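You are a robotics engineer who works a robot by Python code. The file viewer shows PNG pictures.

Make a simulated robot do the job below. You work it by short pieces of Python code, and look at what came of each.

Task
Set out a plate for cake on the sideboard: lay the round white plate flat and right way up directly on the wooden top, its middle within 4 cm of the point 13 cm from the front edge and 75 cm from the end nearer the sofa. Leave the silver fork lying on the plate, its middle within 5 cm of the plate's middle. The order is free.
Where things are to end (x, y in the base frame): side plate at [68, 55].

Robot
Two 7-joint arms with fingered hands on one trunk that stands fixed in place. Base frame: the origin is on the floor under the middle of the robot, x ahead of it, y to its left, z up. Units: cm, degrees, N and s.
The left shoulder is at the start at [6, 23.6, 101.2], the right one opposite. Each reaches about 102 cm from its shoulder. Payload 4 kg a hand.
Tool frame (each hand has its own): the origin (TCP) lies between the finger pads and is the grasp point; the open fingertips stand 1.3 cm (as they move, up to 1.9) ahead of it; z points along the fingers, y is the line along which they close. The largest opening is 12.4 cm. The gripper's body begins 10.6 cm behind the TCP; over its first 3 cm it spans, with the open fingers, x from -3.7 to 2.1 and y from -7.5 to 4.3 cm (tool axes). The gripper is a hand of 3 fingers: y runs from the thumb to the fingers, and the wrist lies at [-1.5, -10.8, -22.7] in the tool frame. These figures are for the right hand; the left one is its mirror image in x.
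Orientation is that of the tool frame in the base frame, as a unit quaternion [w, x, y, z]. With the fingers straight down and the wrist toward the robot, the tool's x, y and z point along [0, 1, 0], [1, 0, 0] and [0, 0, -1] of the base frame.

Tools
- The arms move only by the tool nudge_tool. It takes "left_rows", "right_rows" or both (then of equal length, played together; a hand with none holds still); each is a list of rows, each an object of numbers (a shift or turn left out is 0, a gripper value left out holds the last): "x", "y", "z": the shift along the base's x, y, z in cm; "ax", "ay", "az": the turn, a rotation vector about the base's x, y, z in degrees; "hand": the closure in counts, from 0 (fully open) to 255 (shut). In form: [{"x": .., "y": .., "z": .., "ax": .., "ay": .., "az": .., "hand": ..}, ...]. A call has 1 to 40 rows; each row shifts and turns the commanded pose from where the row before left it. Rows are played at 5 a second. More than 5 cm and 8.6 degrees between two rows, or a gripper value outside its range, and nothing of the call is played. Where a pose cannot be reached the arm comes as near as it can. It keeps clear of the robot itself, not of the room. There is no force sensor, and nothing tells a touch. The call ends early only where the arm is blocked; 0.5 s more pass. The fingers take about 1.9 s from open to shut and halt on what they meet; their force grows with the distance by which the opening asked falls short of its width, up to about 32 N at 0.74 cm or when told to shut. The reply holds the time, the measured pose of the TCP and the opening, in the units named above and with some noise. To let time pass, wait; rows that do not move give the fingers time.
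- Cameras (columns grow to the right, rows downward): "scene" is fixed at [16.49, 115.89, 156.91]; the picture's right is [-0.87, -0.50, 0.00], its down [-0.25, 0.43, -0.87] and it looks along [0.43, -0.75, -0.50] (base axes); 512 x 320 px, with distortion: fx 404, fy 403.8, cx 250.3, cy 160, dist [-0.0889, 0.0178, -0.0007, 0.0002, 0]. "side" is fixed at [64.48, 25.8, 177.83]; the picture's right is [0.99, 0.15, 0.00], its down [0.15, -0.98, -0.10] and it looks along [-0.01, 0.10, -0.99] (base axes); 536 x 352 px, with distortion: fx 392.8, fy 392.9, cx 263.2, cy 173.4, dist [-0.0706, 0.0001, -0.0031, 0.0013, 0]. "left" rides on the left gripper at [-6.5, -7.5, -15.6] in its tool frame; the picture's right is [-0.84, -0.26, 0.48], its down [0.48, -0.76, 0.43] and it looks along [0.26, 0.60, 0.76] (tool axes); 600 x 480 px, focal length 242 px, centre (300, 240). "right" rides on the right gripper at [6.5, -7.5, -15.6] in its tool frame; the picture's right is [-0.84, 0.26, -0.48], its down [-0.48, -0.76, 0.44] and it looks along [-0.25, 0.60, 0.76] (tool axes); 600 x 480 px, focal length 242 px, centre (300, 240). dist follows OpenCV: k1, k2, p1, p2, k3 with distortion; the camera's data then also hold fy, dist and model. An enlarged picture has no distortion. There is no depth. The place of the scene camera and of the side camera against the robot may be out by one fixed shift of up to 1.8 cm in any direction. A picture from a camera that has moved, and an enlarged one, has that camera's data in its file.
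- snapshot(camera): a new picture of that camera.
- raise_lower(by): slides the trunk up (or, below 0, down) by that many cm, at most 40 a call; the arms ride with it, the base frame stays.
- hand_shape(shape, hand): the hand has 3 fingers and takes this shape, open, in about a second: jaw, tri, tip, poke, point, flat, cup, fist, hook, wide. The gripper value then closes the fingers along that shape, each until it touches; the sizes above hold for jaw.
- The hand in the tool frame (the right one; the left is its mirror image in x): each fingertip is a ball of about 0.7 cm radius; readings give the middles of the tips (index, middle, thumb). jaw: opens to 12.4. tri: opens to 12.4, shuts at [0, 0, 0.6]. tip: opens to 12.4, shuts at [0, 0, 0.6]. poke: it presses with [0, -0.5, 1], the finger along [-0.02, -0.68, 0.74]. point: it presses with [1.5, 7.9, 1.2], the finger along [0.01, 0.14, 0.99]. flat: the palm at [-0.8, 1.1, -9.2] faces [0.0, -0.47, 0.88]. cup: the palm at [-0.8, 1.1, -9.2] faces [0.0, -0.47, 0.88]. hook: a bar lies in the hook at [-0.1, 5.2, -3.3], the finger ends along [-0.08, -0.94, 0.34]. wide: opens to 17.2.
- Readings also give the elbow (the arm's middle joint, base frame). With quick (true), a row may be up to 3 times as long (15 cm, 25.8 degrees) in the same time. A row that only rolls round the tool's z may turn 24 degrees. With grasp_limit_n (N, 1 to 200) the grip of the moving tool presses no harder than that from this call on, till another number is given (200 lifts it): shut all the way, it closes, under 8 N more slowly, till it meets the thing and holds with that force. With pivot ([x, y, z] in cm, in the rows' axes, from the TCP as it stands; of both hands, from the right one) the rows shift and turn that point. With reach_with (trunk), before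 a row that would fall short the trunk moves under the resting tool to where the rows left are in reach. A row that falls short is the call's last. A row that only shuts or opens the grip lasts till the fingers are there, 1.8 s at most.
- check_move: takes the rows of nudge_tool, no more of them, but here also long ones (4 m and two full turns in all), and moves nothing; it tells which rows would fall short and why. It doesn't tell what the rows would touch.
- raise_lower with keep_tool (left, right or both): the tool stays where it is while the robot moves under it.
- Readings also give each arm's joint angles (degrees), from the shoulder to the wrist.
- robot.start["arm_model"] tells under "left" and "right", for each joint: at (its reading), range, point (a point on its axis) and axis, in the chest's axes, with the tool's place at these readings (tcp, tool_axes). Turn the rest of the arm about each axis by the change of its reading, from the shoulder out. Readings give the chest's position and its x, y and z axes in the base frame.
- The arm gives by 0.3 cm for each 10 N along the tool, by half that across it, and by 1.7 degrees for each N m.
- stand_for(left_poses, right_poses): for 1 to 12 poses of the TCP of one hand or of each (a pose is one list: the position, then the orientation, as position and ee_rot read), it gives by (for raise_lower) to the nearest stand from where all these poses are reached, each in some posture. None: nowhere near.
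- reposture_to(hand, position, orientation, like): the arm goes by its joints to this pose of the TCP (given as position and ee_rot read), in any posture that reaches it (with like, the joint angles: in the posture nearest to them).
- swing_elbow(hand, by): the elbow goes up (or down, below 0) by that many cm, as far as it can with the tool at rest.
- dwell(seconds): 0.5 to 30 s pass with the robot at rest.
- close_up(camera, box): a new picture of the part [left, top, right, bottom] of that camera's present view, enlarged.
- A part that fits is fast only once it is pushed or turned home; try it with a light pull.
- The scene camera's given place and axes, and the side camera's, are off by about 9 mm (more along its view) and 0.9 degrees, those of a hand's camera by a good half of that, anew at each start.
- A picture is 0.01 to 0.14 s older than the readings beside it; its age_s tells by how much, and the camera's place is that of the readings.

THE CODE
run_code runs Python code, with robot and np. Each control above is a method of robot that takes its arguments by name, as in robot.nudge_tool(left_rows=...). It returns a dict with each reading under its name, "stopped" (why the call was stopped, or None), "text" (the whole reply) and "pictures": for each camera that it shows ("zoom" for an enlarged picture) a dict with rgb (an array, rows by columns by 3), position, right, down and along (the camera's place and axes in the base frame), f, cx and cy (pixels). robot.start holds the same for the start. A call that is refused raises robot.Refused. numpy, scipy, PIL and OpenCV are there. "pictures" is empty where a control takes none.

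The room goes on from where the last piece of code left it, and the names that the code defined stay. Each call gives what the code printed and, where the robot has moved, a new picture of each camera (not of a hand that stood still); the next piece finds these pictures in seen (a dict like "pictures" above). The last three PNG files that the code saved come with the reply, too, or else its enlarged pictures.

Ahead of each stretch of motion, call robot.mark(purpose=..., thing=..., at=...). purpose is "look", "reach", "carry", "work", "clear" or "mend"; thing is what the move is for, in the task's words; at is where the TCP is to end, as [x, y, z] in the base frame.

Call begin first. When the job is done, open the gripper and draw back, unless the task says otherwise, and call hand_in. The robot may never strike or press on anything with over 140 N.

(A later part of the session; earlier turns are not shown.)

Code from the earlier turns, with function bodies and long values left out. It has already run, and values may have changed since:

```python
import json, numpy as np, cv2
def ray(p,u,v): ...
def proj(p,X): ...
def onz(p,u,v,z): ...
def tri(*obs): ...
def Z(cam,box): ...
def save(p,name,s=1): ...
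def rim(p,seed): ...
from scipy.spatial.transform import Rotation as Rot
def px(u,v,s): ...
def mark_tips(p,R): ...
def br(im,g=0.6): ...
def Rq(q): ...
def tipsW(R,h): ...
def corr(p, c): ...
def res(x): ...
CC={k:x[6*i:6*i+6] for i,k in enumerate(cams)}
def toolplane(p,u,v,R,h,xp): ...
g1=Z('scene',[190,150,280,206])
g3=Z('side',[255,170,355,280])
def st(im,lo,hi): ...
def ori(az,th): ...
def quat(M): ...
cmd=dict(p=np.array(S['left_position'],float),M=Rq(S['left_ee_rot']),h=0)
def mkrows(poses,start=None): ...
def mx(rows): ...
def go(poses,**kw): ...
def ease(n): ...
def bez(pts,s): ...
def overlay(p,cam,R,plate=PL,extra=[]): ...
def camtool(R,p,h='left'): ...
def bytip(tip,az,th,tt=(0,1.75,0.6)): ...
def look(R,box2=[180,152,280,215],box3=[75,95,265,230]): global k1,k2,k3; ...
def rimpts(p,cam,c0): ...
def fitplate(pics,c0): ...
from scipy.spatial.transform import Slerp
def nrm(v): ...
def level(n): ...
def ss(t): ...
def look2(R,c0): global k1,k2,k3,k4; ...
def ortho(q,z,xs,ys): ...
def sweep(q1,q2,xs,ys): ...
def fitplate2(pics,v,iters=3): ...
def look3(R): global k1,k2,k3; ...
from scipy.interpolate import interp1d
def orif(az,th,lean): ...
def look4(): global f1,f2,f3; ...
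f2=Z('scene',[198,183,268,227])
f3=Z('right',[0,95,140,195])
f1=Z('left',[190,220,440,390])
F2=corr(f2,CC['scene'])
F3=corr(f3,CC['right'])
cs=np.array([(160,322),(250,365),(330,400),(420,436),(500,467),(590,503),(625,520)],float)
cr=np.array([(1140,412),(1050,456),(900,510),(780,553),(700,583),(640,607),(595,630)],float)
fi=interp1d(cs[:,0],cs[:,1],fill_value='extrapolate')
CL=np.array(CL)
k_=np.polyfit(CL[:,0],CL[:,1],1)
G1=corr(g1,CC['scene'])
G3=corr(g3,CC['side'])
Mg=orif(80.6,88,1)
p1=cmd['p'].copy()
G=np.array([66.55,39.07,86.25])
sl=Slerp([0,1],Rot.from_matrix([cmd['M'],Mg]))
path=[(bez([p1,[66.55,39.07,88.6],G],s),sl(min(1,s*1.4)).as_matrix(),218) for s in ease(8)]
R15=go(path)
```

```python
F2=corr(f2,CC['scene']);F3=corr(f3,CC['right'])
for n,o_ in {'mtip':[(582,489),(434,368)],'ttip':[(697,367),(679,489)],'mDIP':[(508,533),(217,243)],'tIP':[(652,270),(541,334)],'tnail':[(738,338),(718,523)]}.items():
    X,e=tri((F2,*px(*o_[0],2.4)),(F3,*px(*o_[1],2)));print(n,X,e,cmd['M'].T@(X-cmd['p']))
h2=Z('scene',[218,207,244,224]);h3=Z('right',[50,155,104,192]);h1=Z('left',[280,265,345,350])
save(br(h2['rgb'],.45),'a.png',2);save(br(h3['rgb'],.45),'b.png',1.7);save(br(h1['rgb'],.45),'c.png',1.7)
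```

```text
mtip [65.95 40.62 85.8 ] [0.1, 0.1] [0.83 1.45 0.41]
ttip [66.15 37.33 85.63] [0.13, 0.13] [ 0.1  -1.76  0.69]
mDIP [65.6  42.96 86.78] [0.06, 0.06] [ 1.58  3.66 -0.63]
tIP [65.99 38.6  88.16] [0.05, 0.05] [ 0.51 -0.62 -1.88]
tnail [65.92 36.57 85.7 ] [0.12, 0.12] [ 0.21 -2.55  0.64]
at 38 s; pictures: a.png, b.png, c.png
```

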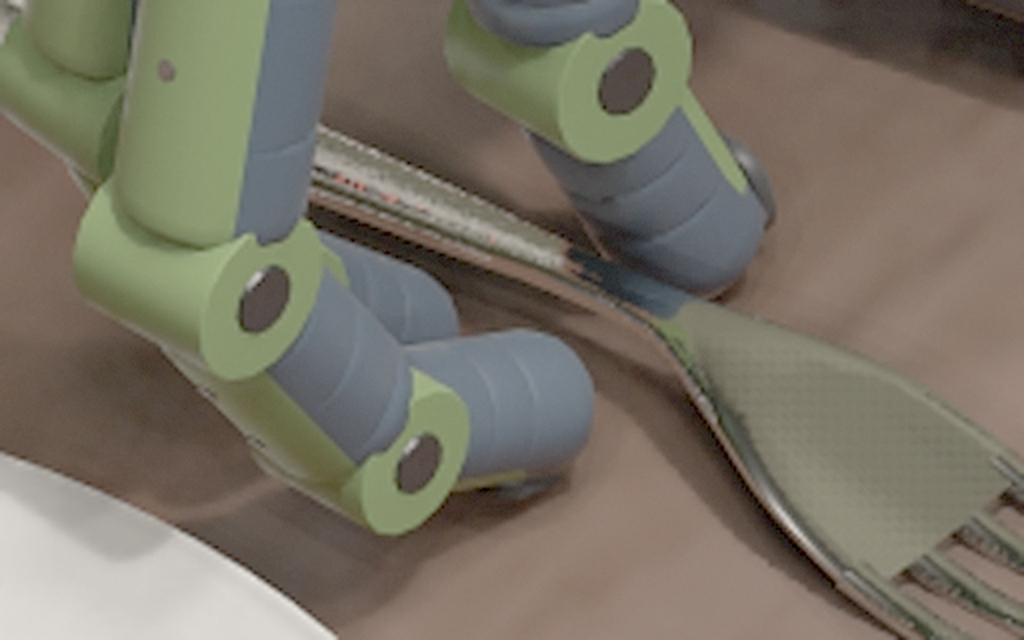

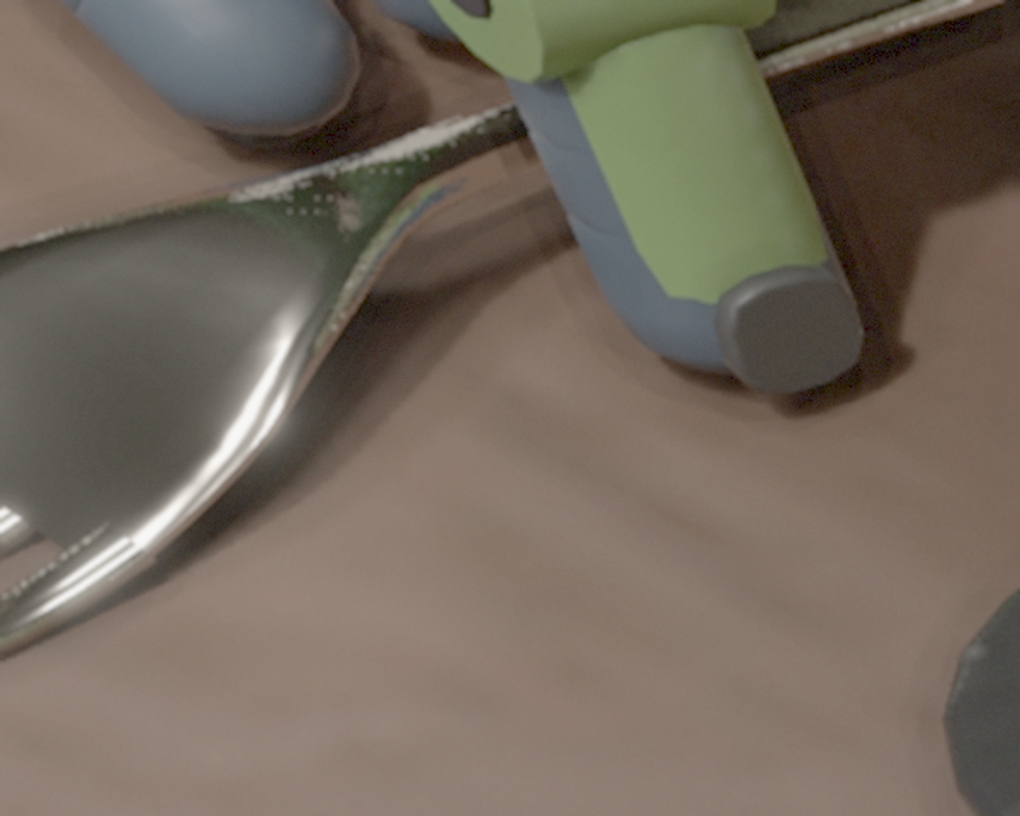

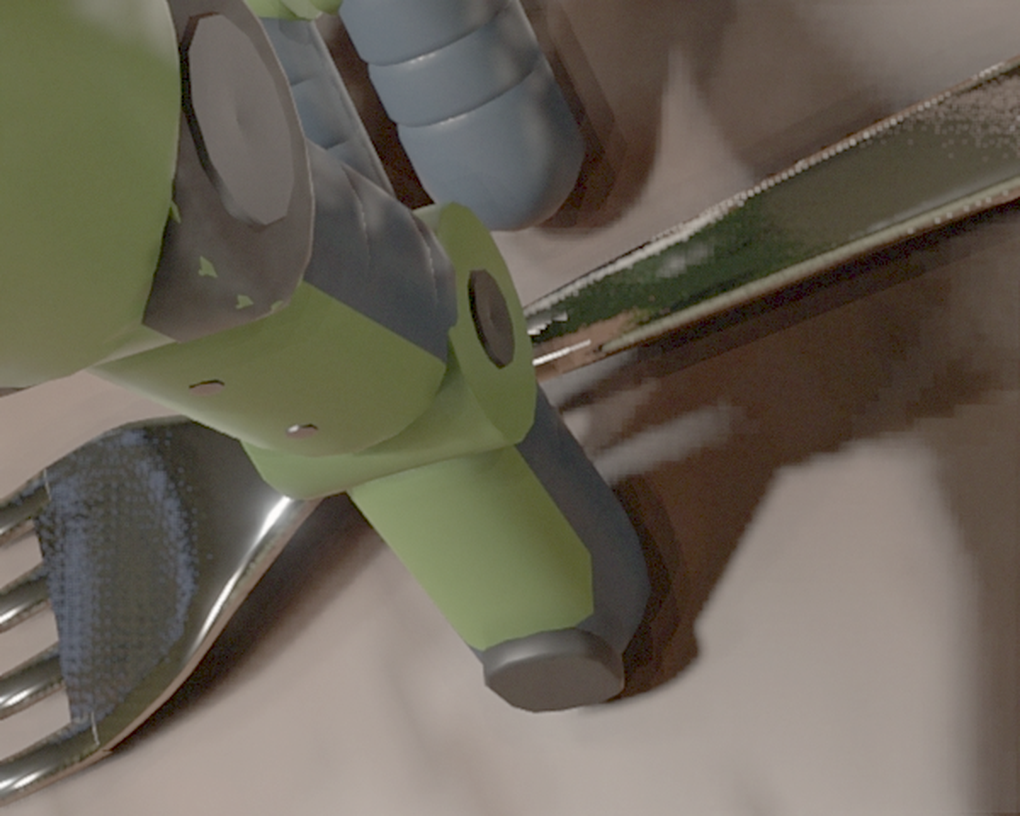

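```python
robot.mark(purpose='mend',thing='silver fork',at=[66.6,39.1,86.3])
R16=go([(cmd['p'].copy(),cmd['M'],255)],grasp_limit_n=3)
look4();print(tipsW(R16,'left'));print('cam',f1['position'],cmd['p']+cmd['M']@[-6.5,-7.5,-15.6]);print(R16['text'][:400])
```

```text
stopped None t 39.1 pos [66.34, 38.91, 86.43] cmd [66.55 39.07 86.25] roterr [-0.    0.45 -0.04] open 0.66 tips [[-0.82, 0.76, 0.49], [0.93, 0.68, 0.5], [-0.05, -1.42, 0.8]] q [-8.1, 36.3, -14.6, 93.5, -57.6, 57.9, 111.7] elbow [32.59, 31.19, 130.51]
[[67.26 39.51 85.89]
 [65.52 39.72 85.93]
 [66.13 37.48 85.68]]
cam [ 72.    30.92 101.99] [ 72.1   31.11 101.99]
t: 39.1
left_position: [66.34, 38.91, 86.43]
left_ee_rot: [-0.014, 0.082, 0.996, -0.017]
left_opening: 0.66
left_shape: jaw
left_fingertips: [[-0.82, 0.76, 0.49], [0.93, 0.68, 0.5], [-0.05, -1.42, 0.8]]
left_joint angles: [-8.1, 36.3, -14.6, 93.5, -57.6, 57.9, 111.7]
left_elbow: [32.59, 31.19, 130.51]
right_position: [51.63, 7.14, 108.93]
right_ee_rot: [0.001, 0.707, 0.707, -0.002]
right_opening:
at 39 s; pictures: scene, left, side, a.png, b.png, c.png
```

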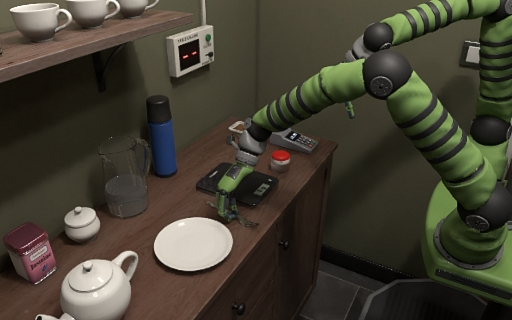

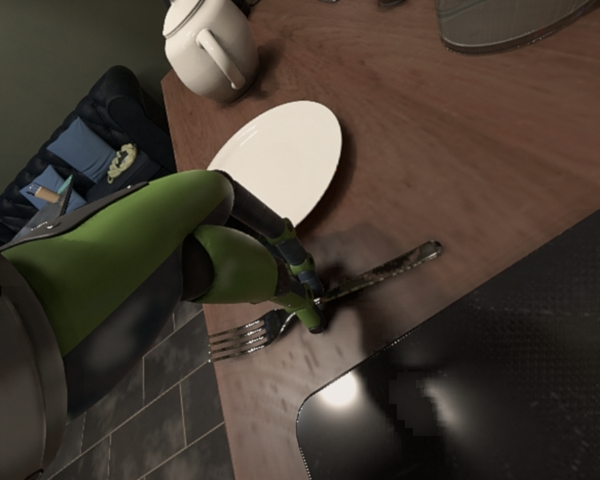

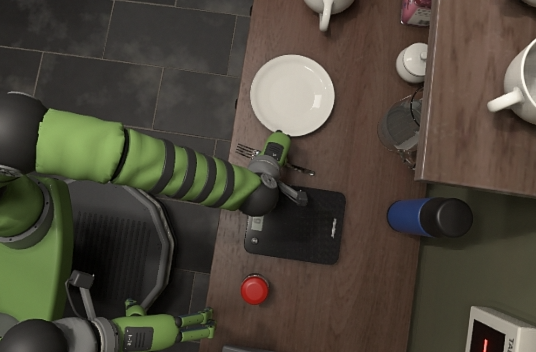

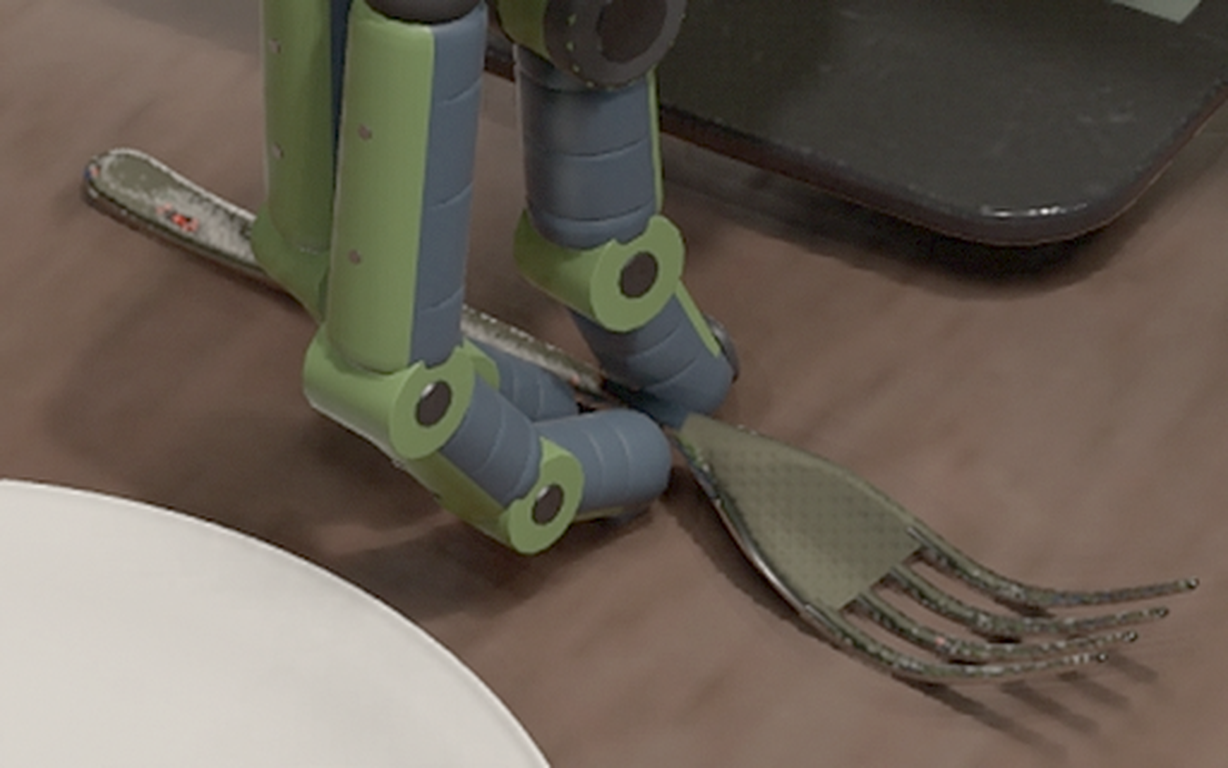

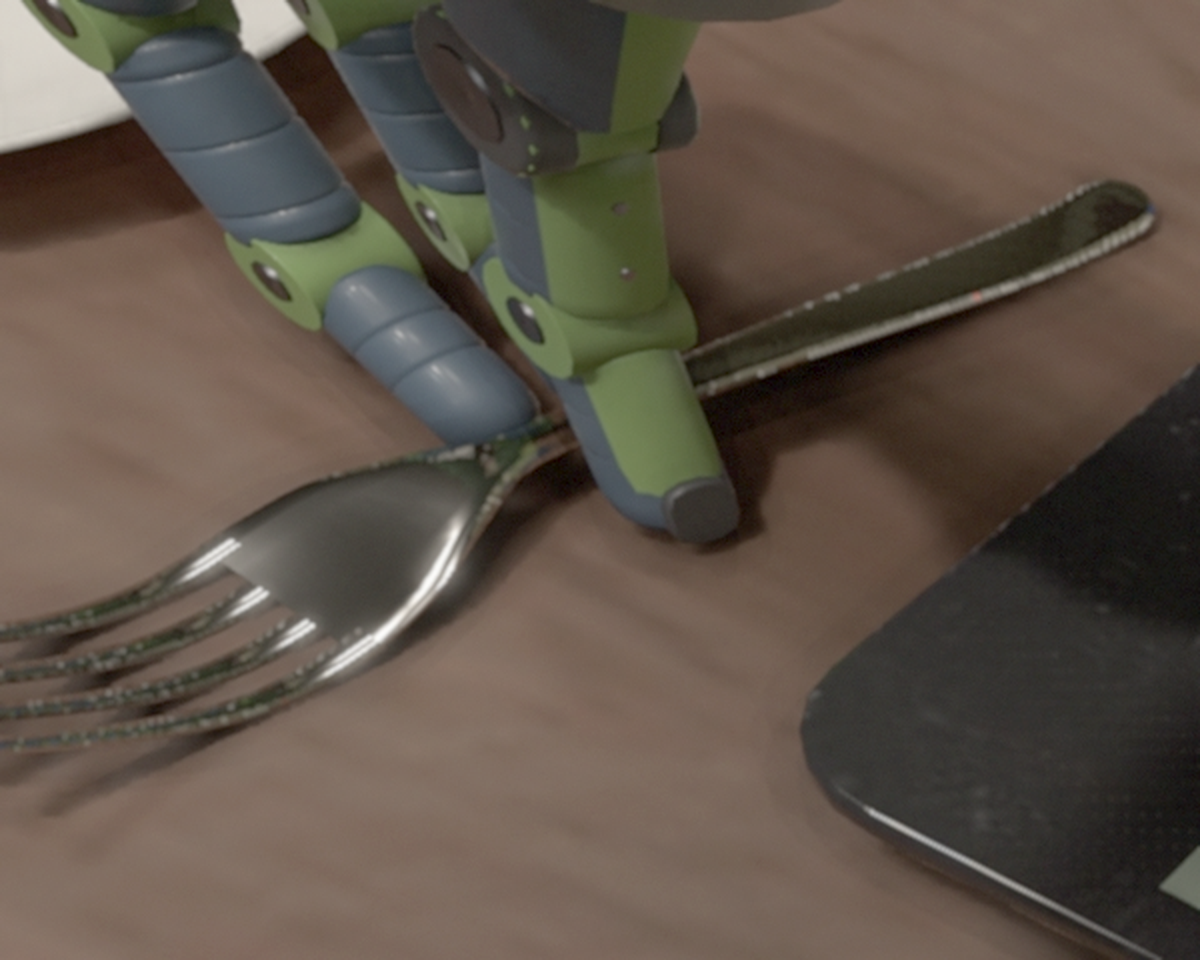

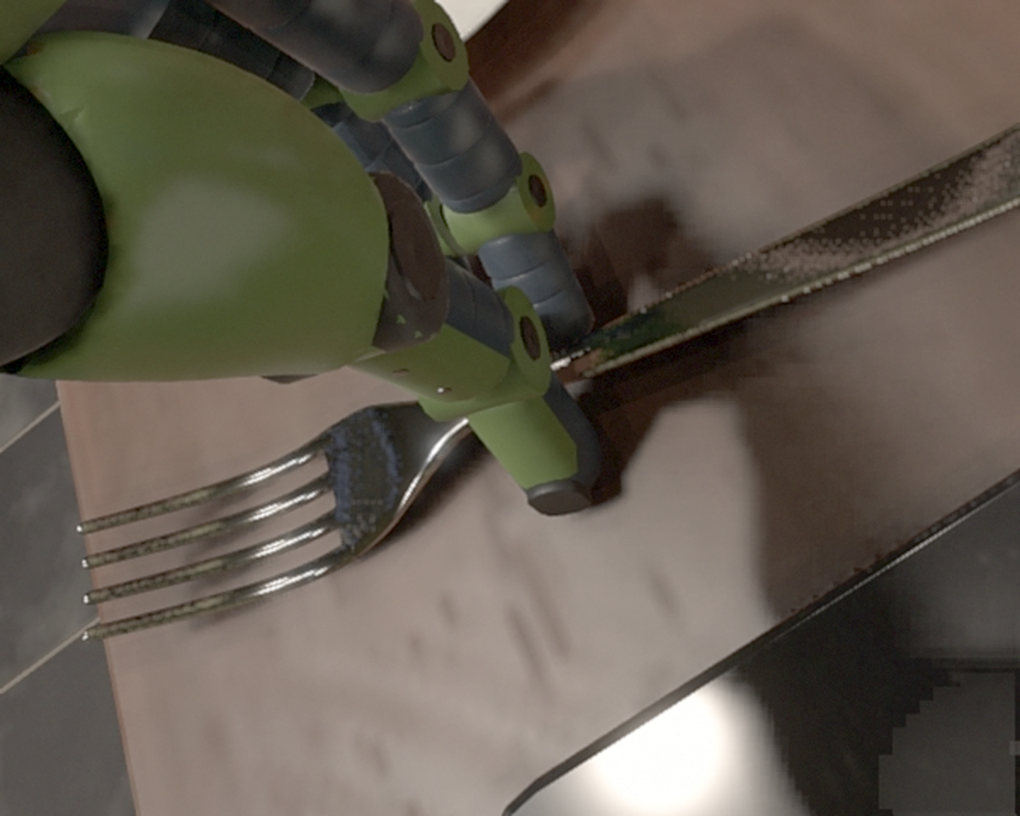

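```python
p1=cmd['p'].copy();M1=cmd['M'].copy()
robot.mark(purpose='carry',thing='silver fork',at=[68.9,55.1,87.4])
R17=go([(p1+[0,0,z],M1,255) for z in (0.12,0.3,0.75,1.3)])
if R17['left_opening']>0.45:
    p2=cmd['p'].copy();Pe=np.array([68.9,55.05,87.42]);sl=Slerp([0,1],Rot.from_matrix([M1,orif(80.6,88,-5)]))
    path=[(bez([p2,p2+[0,0.8,3.6],Pe+[0,-1,3.6],Pe],s),sl(ss(s*1.2)).as_matrix(),255) for s in ease(11)]
    R18=go(path)
    f2=Z('scene',[145,205,245,275]);f4=Z('side',[240,45,345,140]);f1=Z('left',[170,190,500,440])
    save(br(f2['rgb']),'a.png',2.2);save(br(f4['rgb']),'b.png',2);save(br(f1['rgb'],.8),'c.png',1.7)
else: look4()
```

```text
stopped None t 40.4 pos [66.24, 38.88, 87.65] cmd [66.55 39.07 87.55] roterr [0.22 0.31 0.09] open 0.65 tips [[-0.82, 0.76, 0.49], [0.92, 0.77, 0.54], [0.05, -1.38, 0.84]] q [-8.5, 35.3, -14.5, 93.2, -57.1, 59.0, 110.7] elbow [31.91, 31.21, 130.93]
stopped None t 43.1 pos [68.77, 54.81, 87.59] cmd [68.9  55.05 87.42] roterr [-0.1   0.24 -0.05] open 0.0 tips [[-0.8, 0.38, 0.53], [0.87, 0.41, 0.52], [-0.01, -0.65, 0.75]] q [5.2, 35.3, -17.4, 84.4, -55.5, 45.8, 98.3] elbow [31.86, 37.56, 128.24]
at 43 s; pictures: scene, left, side, a.png, b.png, c.png
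```

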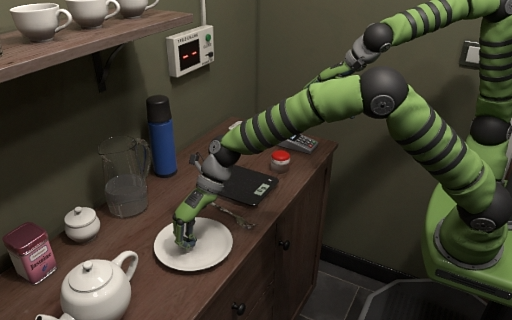

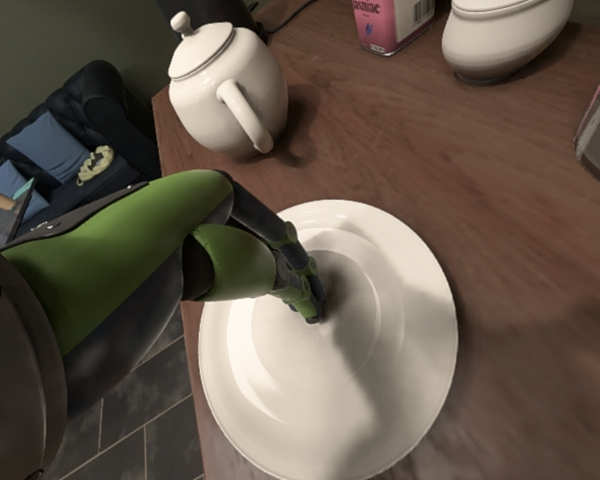

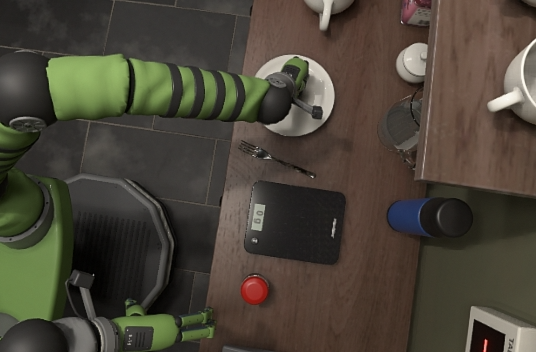

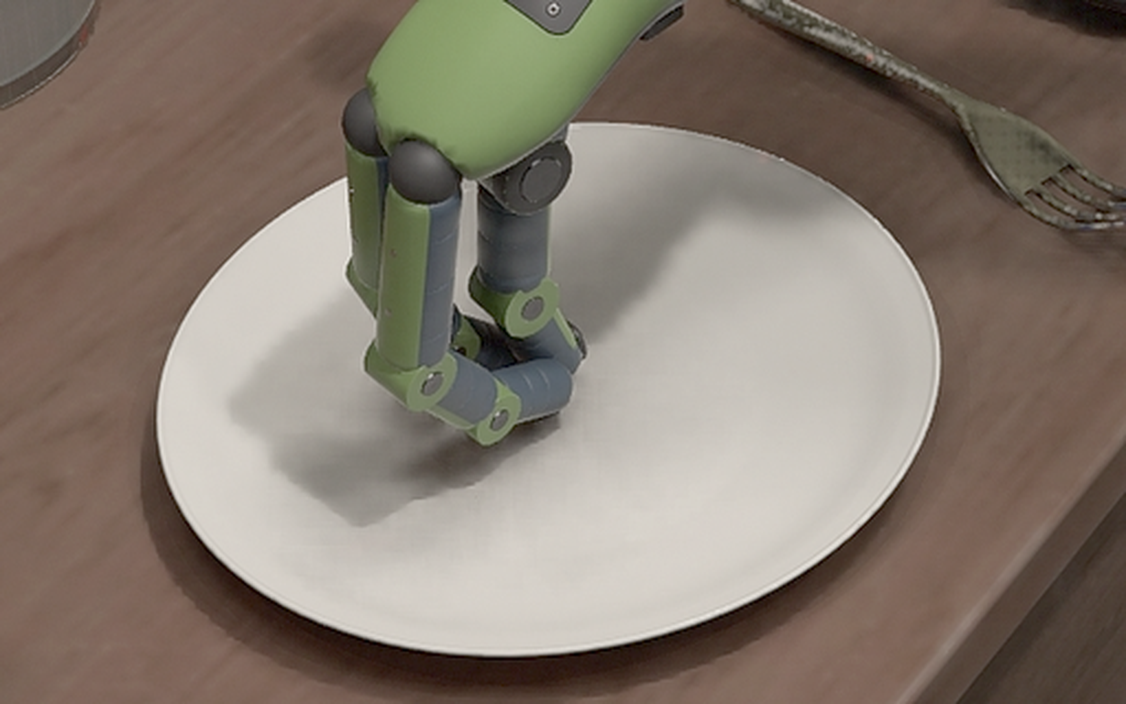

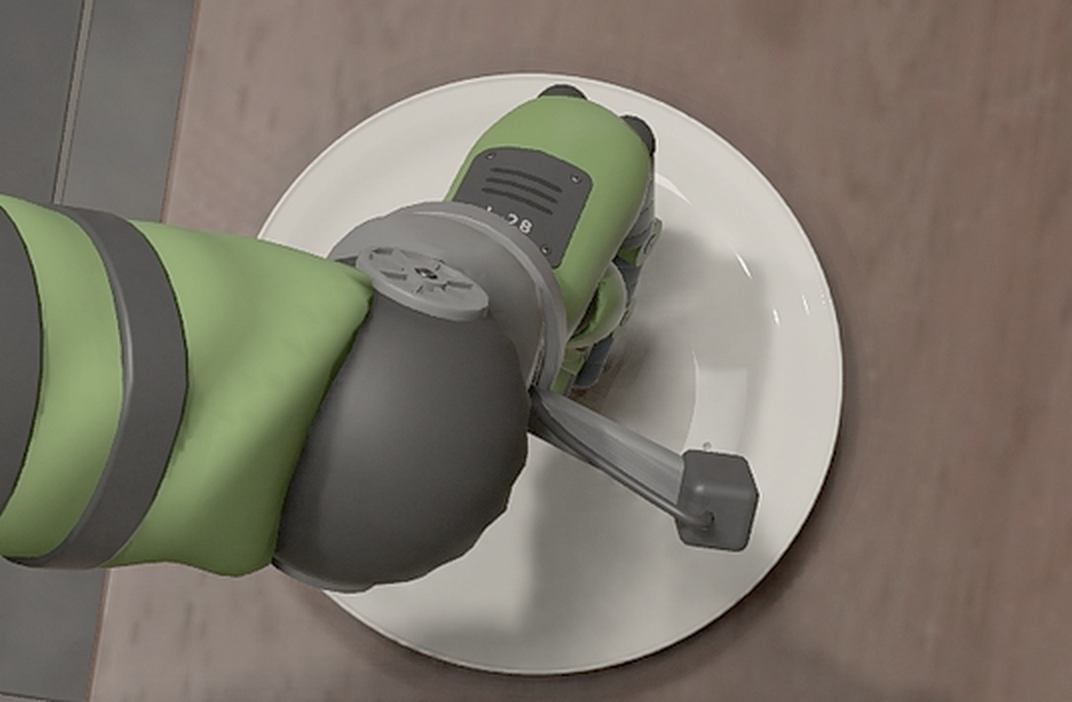

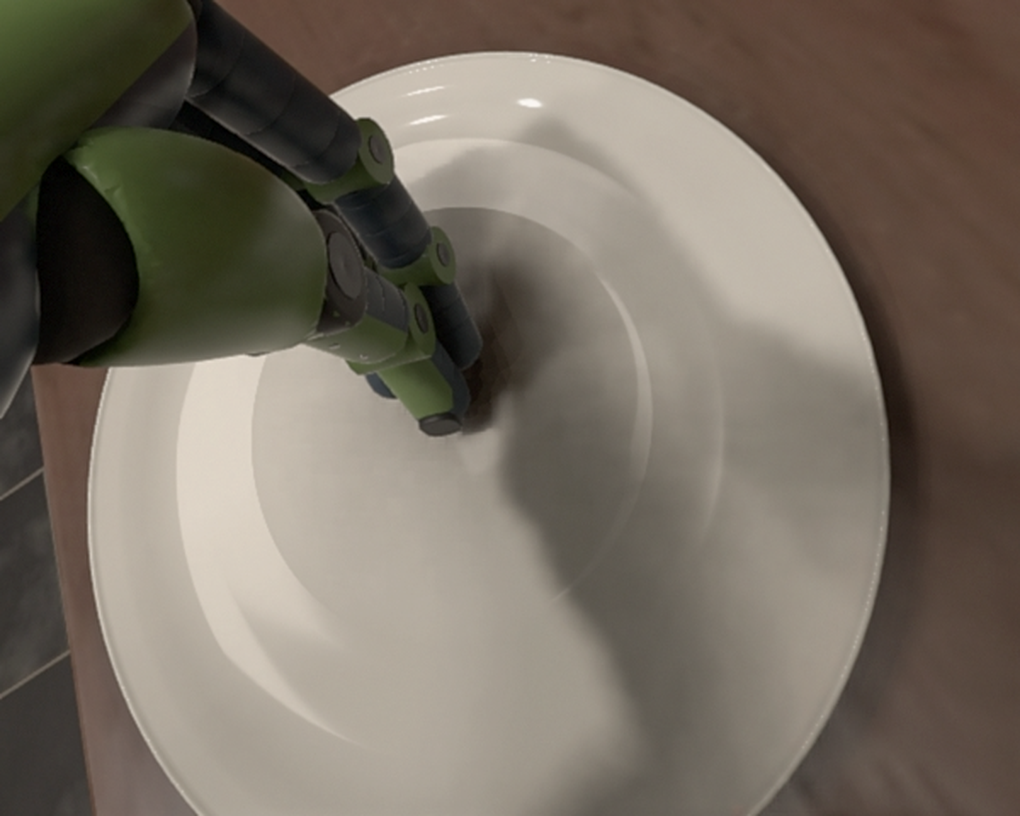

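```python
f2=Z('scene',[222,206,264,234]);f3=Z('right',[0,140,90,205]);f4=Z('side',[232,132,324,188])
save(br(f2['rgb']),'a.png',2.2);save(br(f3['rgb']),'b.png',2);save(br(f4['rgb']),'c.png',2.2)
```

```text
at 43 s; pictures: a.png, b.png, c.png
```

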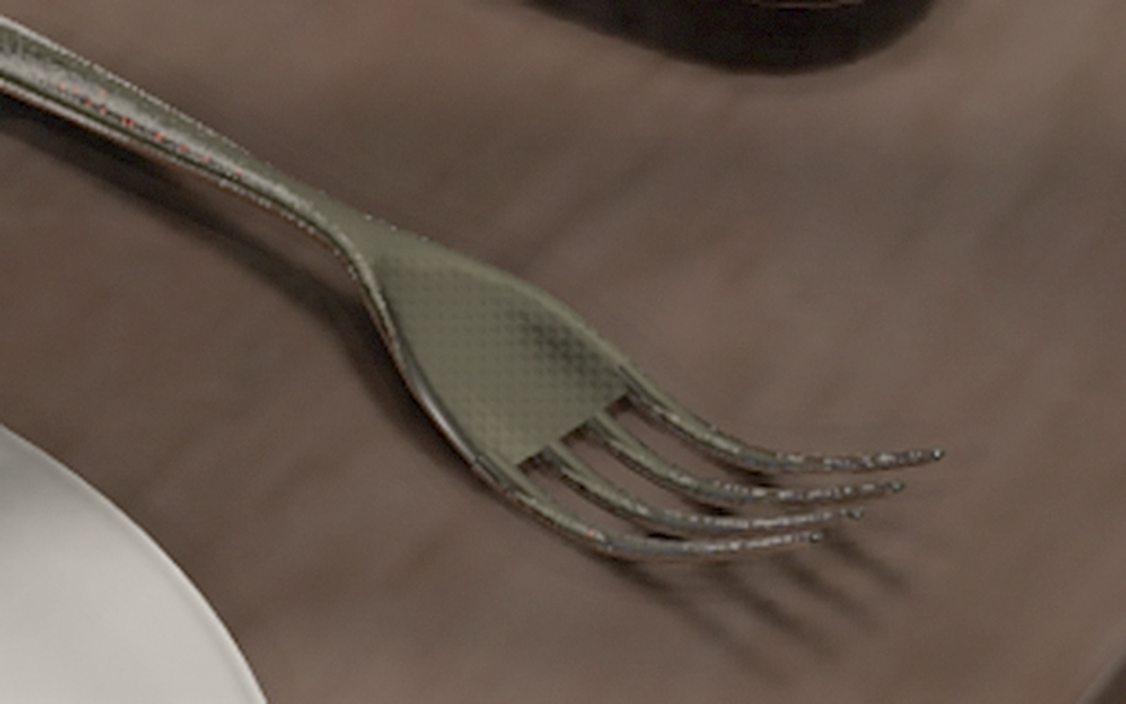

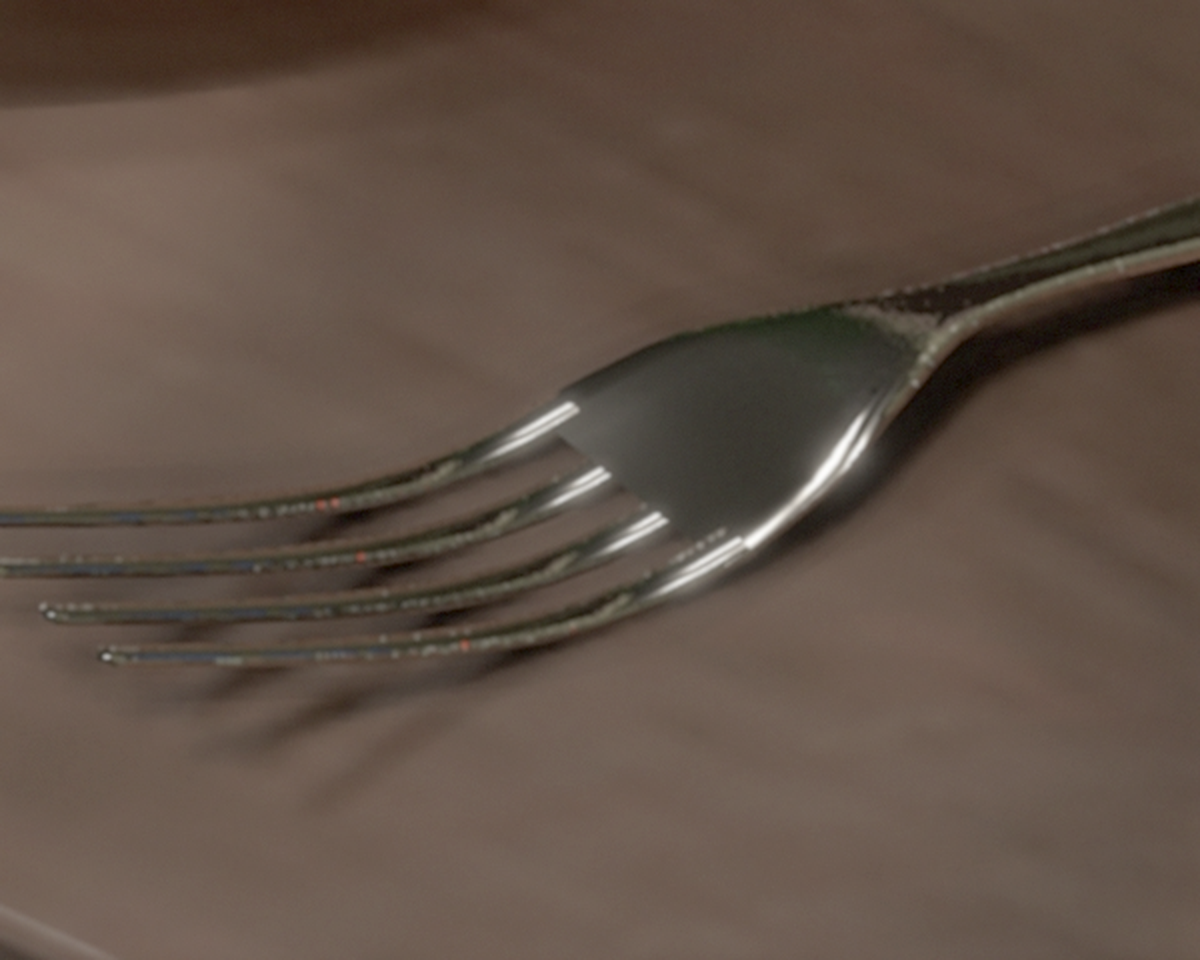

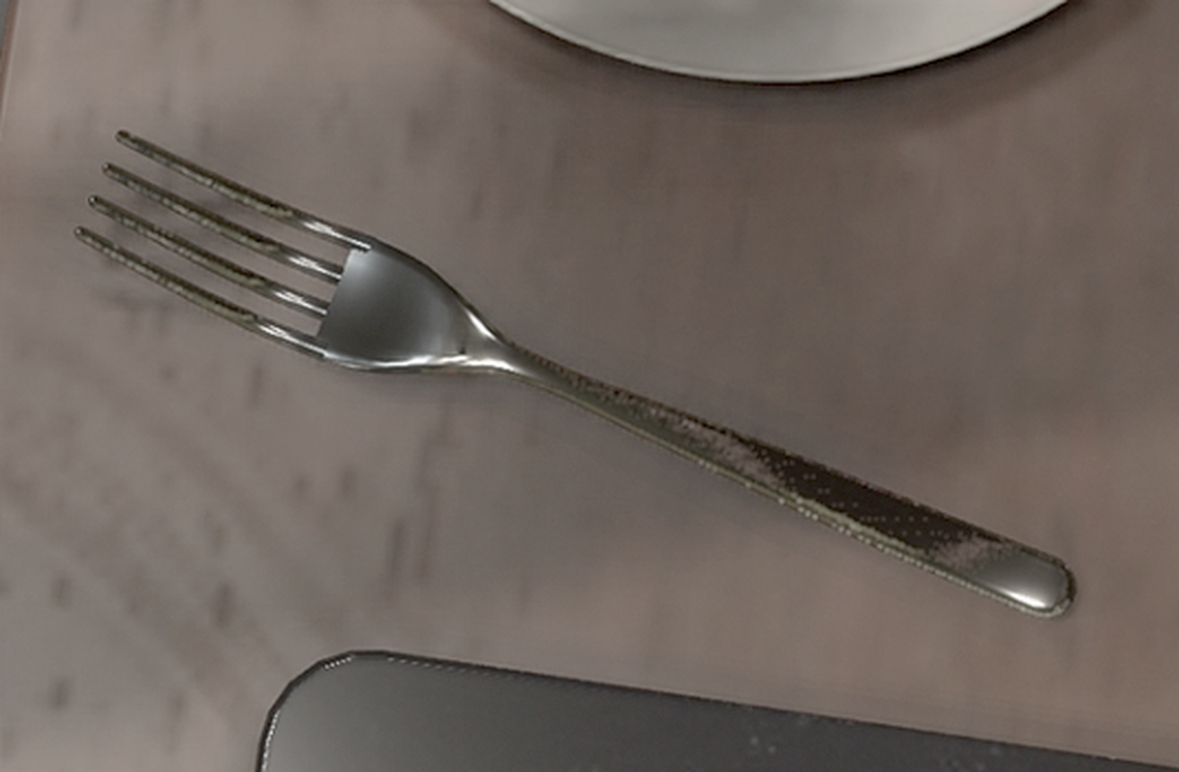

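```python
F2=corr(f2,CC['scene']);F3=corr(f3,CC['right']);F4=corr(f4,CC['side'])
TT=[tri((F2,*px(*a_,2.2)),(F4,*px(*b_,2.2))) for a_,b_ in zip([(818,538),(860,514),(900,487),(940,455)],[(119,134),(105,167),(91,200),(77,232)])];print(TT)
print(tri((F2,*px(860+40,487,2.2)),(F3,*px(43,611,2))),tri((F2,*px(940,455,2.2)),(F3,*px(102,656,2))))
fend=onz(F4,*px(1073,593,2.2),84.9);tm=np.mean([t[0] for t in TT],0);ax_=(tm-fend)[:2];ax_/=np.linalg.norm(ax_);azf=np.degrees(np.arctan2(ax_[1],ax_[0]));print('tips',tm,'end',fend,'az',azf,'neck',onz(F4,*px(530,368,2.2),85.95))
cs=np.array([(625,378),(680,422),(730,450),(780,462),(850,462),(940,455)],float);fi=interp1d(cs[:,0],cs[:,1],fill_value='extrapolate')
for uv in [(102,656),(200,656),(300,654),(400,650),(500,639),(600,612),(680,580),(745,547)]:
    best=min(((sum(r[1]),r[0]) for u in np.arange(610,950,2.) for r in [tri((F2,*px(u,float(fi(u)),2.2)),(F3,*px(*uv,2)))]),key=lambda t:t[0]);X=best[1];print(best,'from tip',((tm-X)[:2]@ax_).round(2))
o3=np.array([*ax_,0])
print(robot.check_move(left_rows=mkrows([(cmd['p']+[-3,-3,5],ori(110,80),None),(tm+o3*3+[0,0,2],ori(azf,60),None),(tm+[0,0,0.5],ori(azf,60),None),(tm+[0,16,4],ori(azf,42),None)]))['text'])
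```

```text
[(array([58.04, 42.26, 86.9 ]), [0.09, 0.09]), (array([57.88, 41.62, 86.84]), [0.08, 0.08]), (array([57.73, 40.98, 86.82]), [0.07, 0.07]), (array([57.57, 40.35, 86.87]), [0.06, 0.06])]
(array([57.72, 40.96, 86.84]), [0.07, 0.07]) (array([57.57, 40.32, 86.88]), [0.06, 0.06])
tips [57.8  41.3  86.86] end [76.86 36.66 84.9 ] az 166.2986624537972 neck [66.23 39.23 85.95]
(0.0, array([57.65, 40.38, 86.83])) from tip 0.07
(0.0, array([58.21, 40.18, 86.43])) from tip 0.66
(0.0, array([58.83, 40.  , 85.99])) from tip 1.31
(0.0, array([59.49, 39.79, 85.56])) from tip 2.0
(0.0, array([60.22, 39.59, 85.19])) from tip 2.75
(0.0, array([61.04, 39.36, 85.01])) from tip 3.61
(0.02, array([61.77, 39.16, 85.03])) from tip 4.36
(0.02, array([62.41, 39.  , 85.13])) from tip 5.02
every row is in reach
left fingertips at the last pose, as now bent (base frame): [[57.9, 57.9, 90.3], [57.5, 56.2, 90.3], [58.5, 56.9, 90.9]]
at 43 s; pictures: scene, side
```

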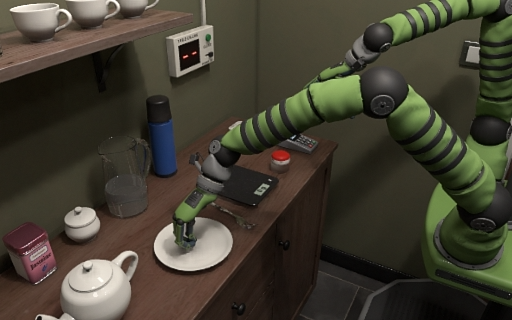

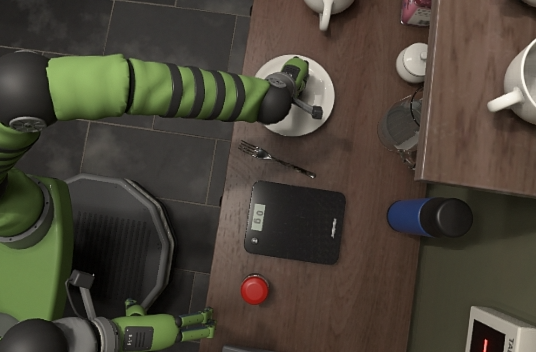

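```python
OFF=np.array([-0.07,-0.15,0.06]);TTm=np.array([0.05,1.62,0.45]);Mt=ori(azf,62)
def tinepose(d,z,M=None):
    M=Mt if M is None else M
    tip=tm-o3*d;tip[2]=z
    return tip-M@TTm-OFF
pre=tinepose(-0.8,85.78);p1=cmd['p'].copy();sl=Slerp([0,1],Rot.from_matrix([cmd['M'],Mt]))
path=[(bez([p1,p1+[-1,0,6],pre+o3*3.5+[0,1.5,6],pre],s),sl(min(1,s*1.03)).as_matrix(),218) for s in ease(19)]
print(mx(mkrows(path)),pre)
robot.mark(purpose='mend',thing='silver fork',at=[float(v) for v in pre.round(1)])
R19=go(path)
def look5(R):
    global f1,f2,f3,f4
    f2=Z('scene',[228,200,284,238]);f3=Z('right',[0,140,75,205]);f4=Z('side',[215,120,285,170]);f1=Z('left',[260,245,400,385])
    save(br(f2['rgb']),'a.png',2.2);save(np.hstack([cv2.resize(br(f3['rgb']),(600,480)),cv2.resize(br(f4['rgb']),(731,480))]),'b.png',1.2);save(br(f1['rgb']),'c.png',1.7);print(tipsW(R,'left'))
look5(R19)
```

```text
(np.float64(2.124569323415925), np.float64(7.47085458900118)) [58.29 41.4  86.88]
stopped None t 47.2 pos [58.07, 41.21, 86.96] cmd [58.29 41.4  86.88] roterr [-0.23  0.15 -0.09] open 1.88 tips [[-0.78, 1.57, 0.59], [0.89, 1.62, 0.53], [0.12, -1.56, 0.8]] q [-2.4, 24.8, -19.6, 102.7, -18.2, 58.0, 162.2] elbow [26.4, 35.84, 133.35]
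[[57.18 42.23 85.7 ]
 [56.71 40.62 85.74]
 [59.74 40.68 86.98]]
at 47 s; pictures: scene, left, side, a.png, b.png, c.png
```

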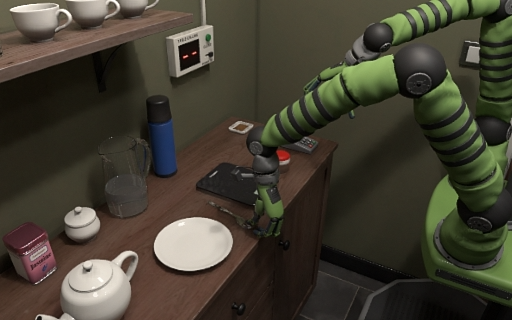

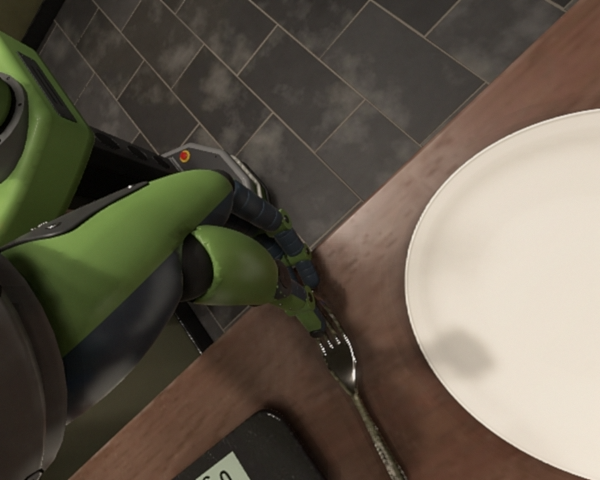

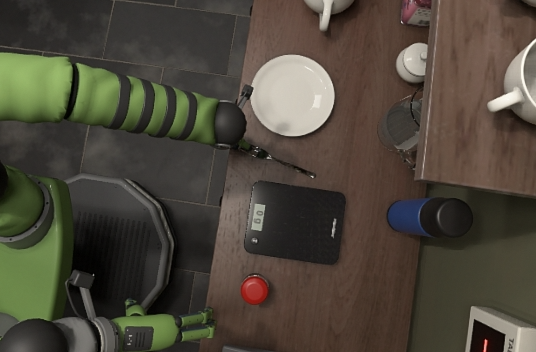

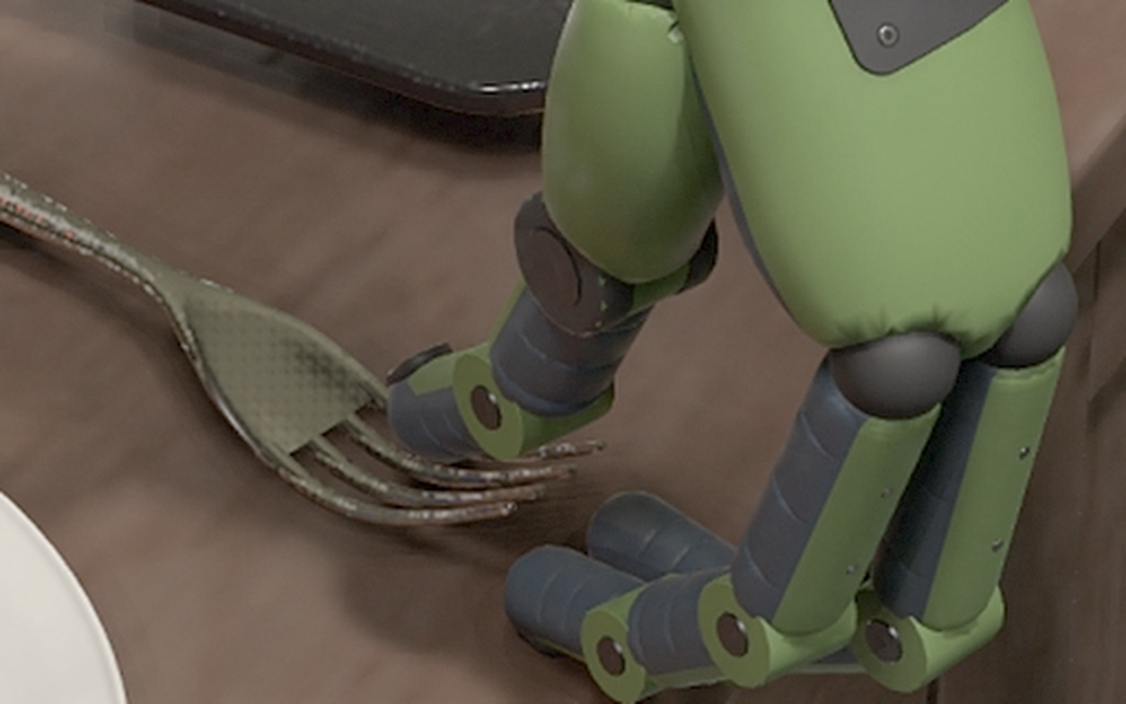

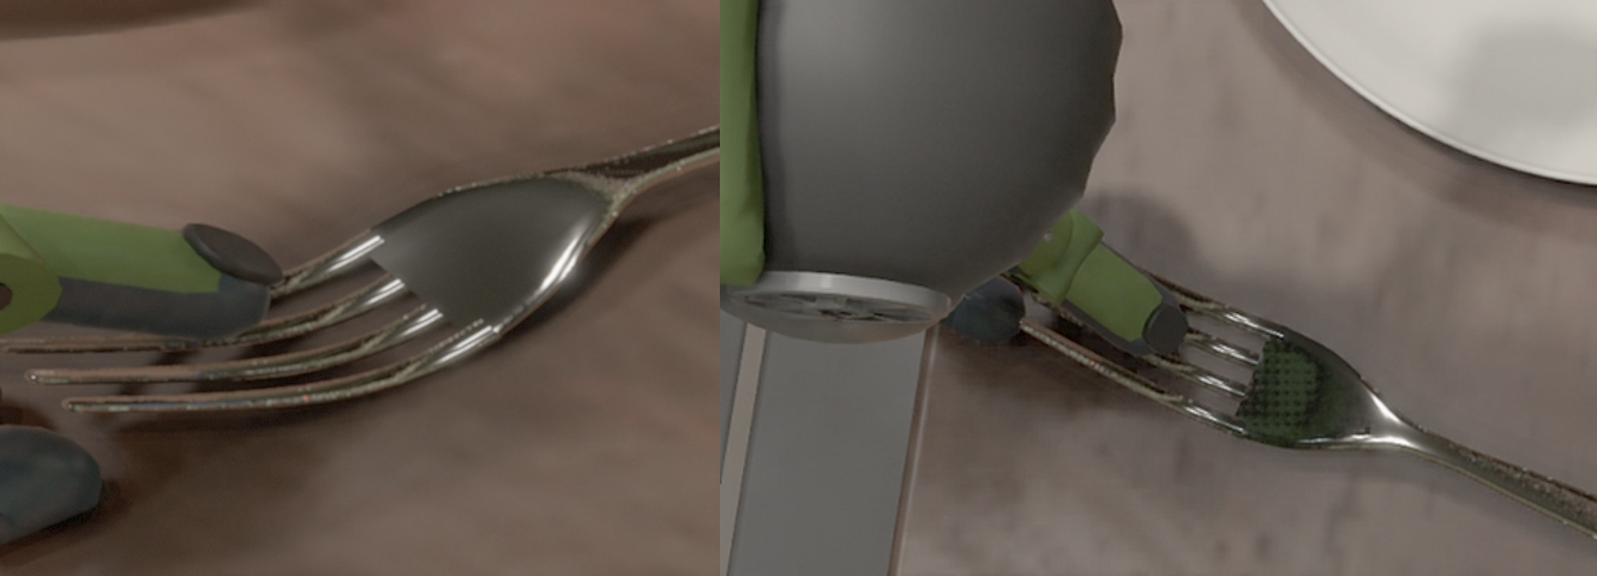

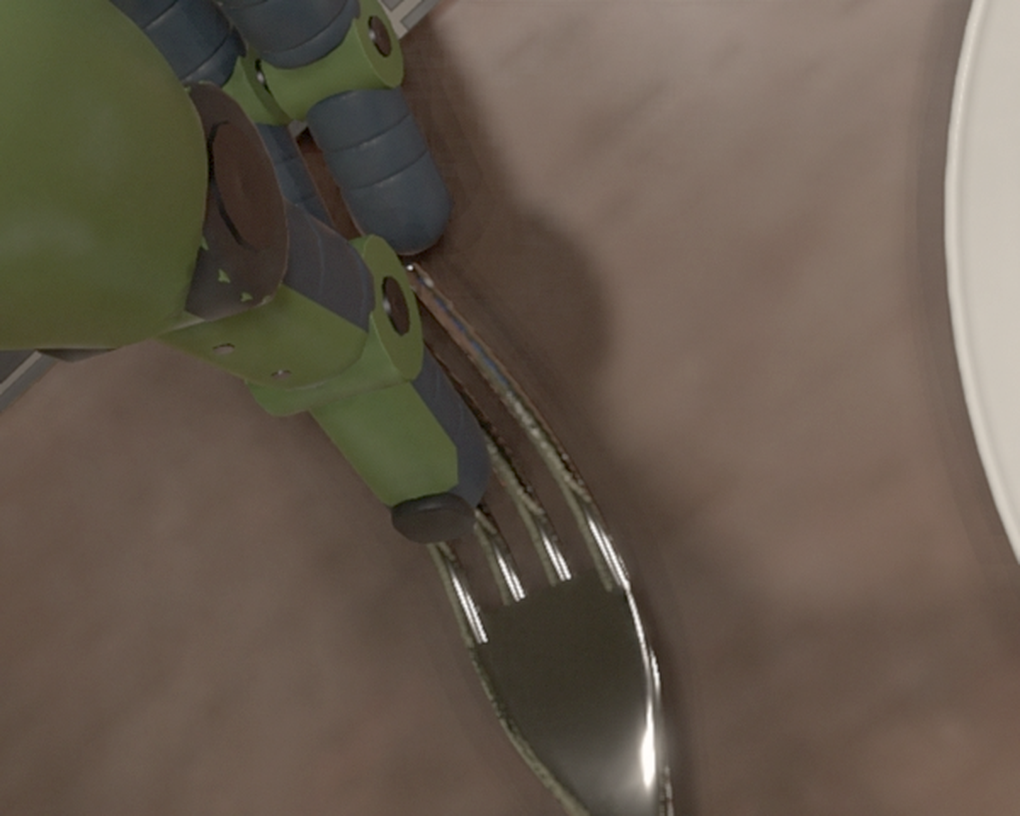

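```python
F2=corr(f2,CC['scene']);F3=corr(f3,CC['right']);F4=corr(f4,CC['side']);lat=np.array([ax_[1],-ax_[0],0])
def rel(X): return 'd %.2f lat %.2f z %.2f'%((tm-X)@o3,(X-tm)@lat,X[2])
for n,o_ in {'mtip':[(630,535),(50,472),(269,311)],'ttip':[(432,413),(212,283),(427,314)]}.items():
    X,e=tri((F2,*px(*o_[0],2.2)),(F3,*px(*o_[1],1.2)),(F4,*px(*o_[2],1.636)));print(n,X,e,rel(X))
print('index',rel(onz(F2,*px(548,590,2.2),85.72)))
print([rel(X) for X in tipsW(R19,'left')]);print([rel(t[0]) for t in TT])
```

```text
mtip [56.93 40.61 85.68] [0.06, 0.15, 0.12] d -0.69 lat -0.88 z 85.68
ttip [60.19 40.83 86.78] [0.08, 0.12, 0.1] d 2.43 lat 0.10 z 86.78
index d -0.74 lat 0.86 z 85.72
['d -0.83 lat 0.75 z 85.70', 'd -0.91 lat -0.92 z 85.74', 'd 2.03 lat -0.15 z 86.98']
['d 0.01 lat 0.98 z 86.90', 'd -0.00 lat 0.33 z 86.84', 'd -0.00 lat -0.33 z 86.82', 'd -0.00 lat -0.98 z 86.87']
at 47 s; pictures: none, as the robot has not moved
```

```python
p1=cmd['p'].copy()
path=[(p1-o3*d_+[0,0,0.0],Mt,218) for d_ in(0.25,0.65,0.98,1.12)]+[(p1-o3*1.12,Mt,255)]
robot.mark(purpose='mend',thing='silver fork',at=[float(v) for v in path[-1][0].round(1)])
R20=go(path,grasp_limit_n=18)
look5(R20)
```

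```text
stopped None t 49.4 pos [59.16, 41.09, 86.95] cmd [59.38 41.14 86.88] roterr [-0.25 -0.   -0.09] open 0.15 tips [[-0.79, 0.85, 0.54], [0.98, 0.92, 0.5], [0.09, -0.62, 0.73]] q [-2.3, 26.0, -19.4, 100.8, -17.6, 58.6, 162.0] elbow [26.94, 35.75, 133.31]
[[58.87 41.97 86.07]
 [58.37 40.27 86.08]
 [60.   40.79 86.6 ]]
at 49 s; pictures: scene, left, side, a.png, b.png, c.png
```

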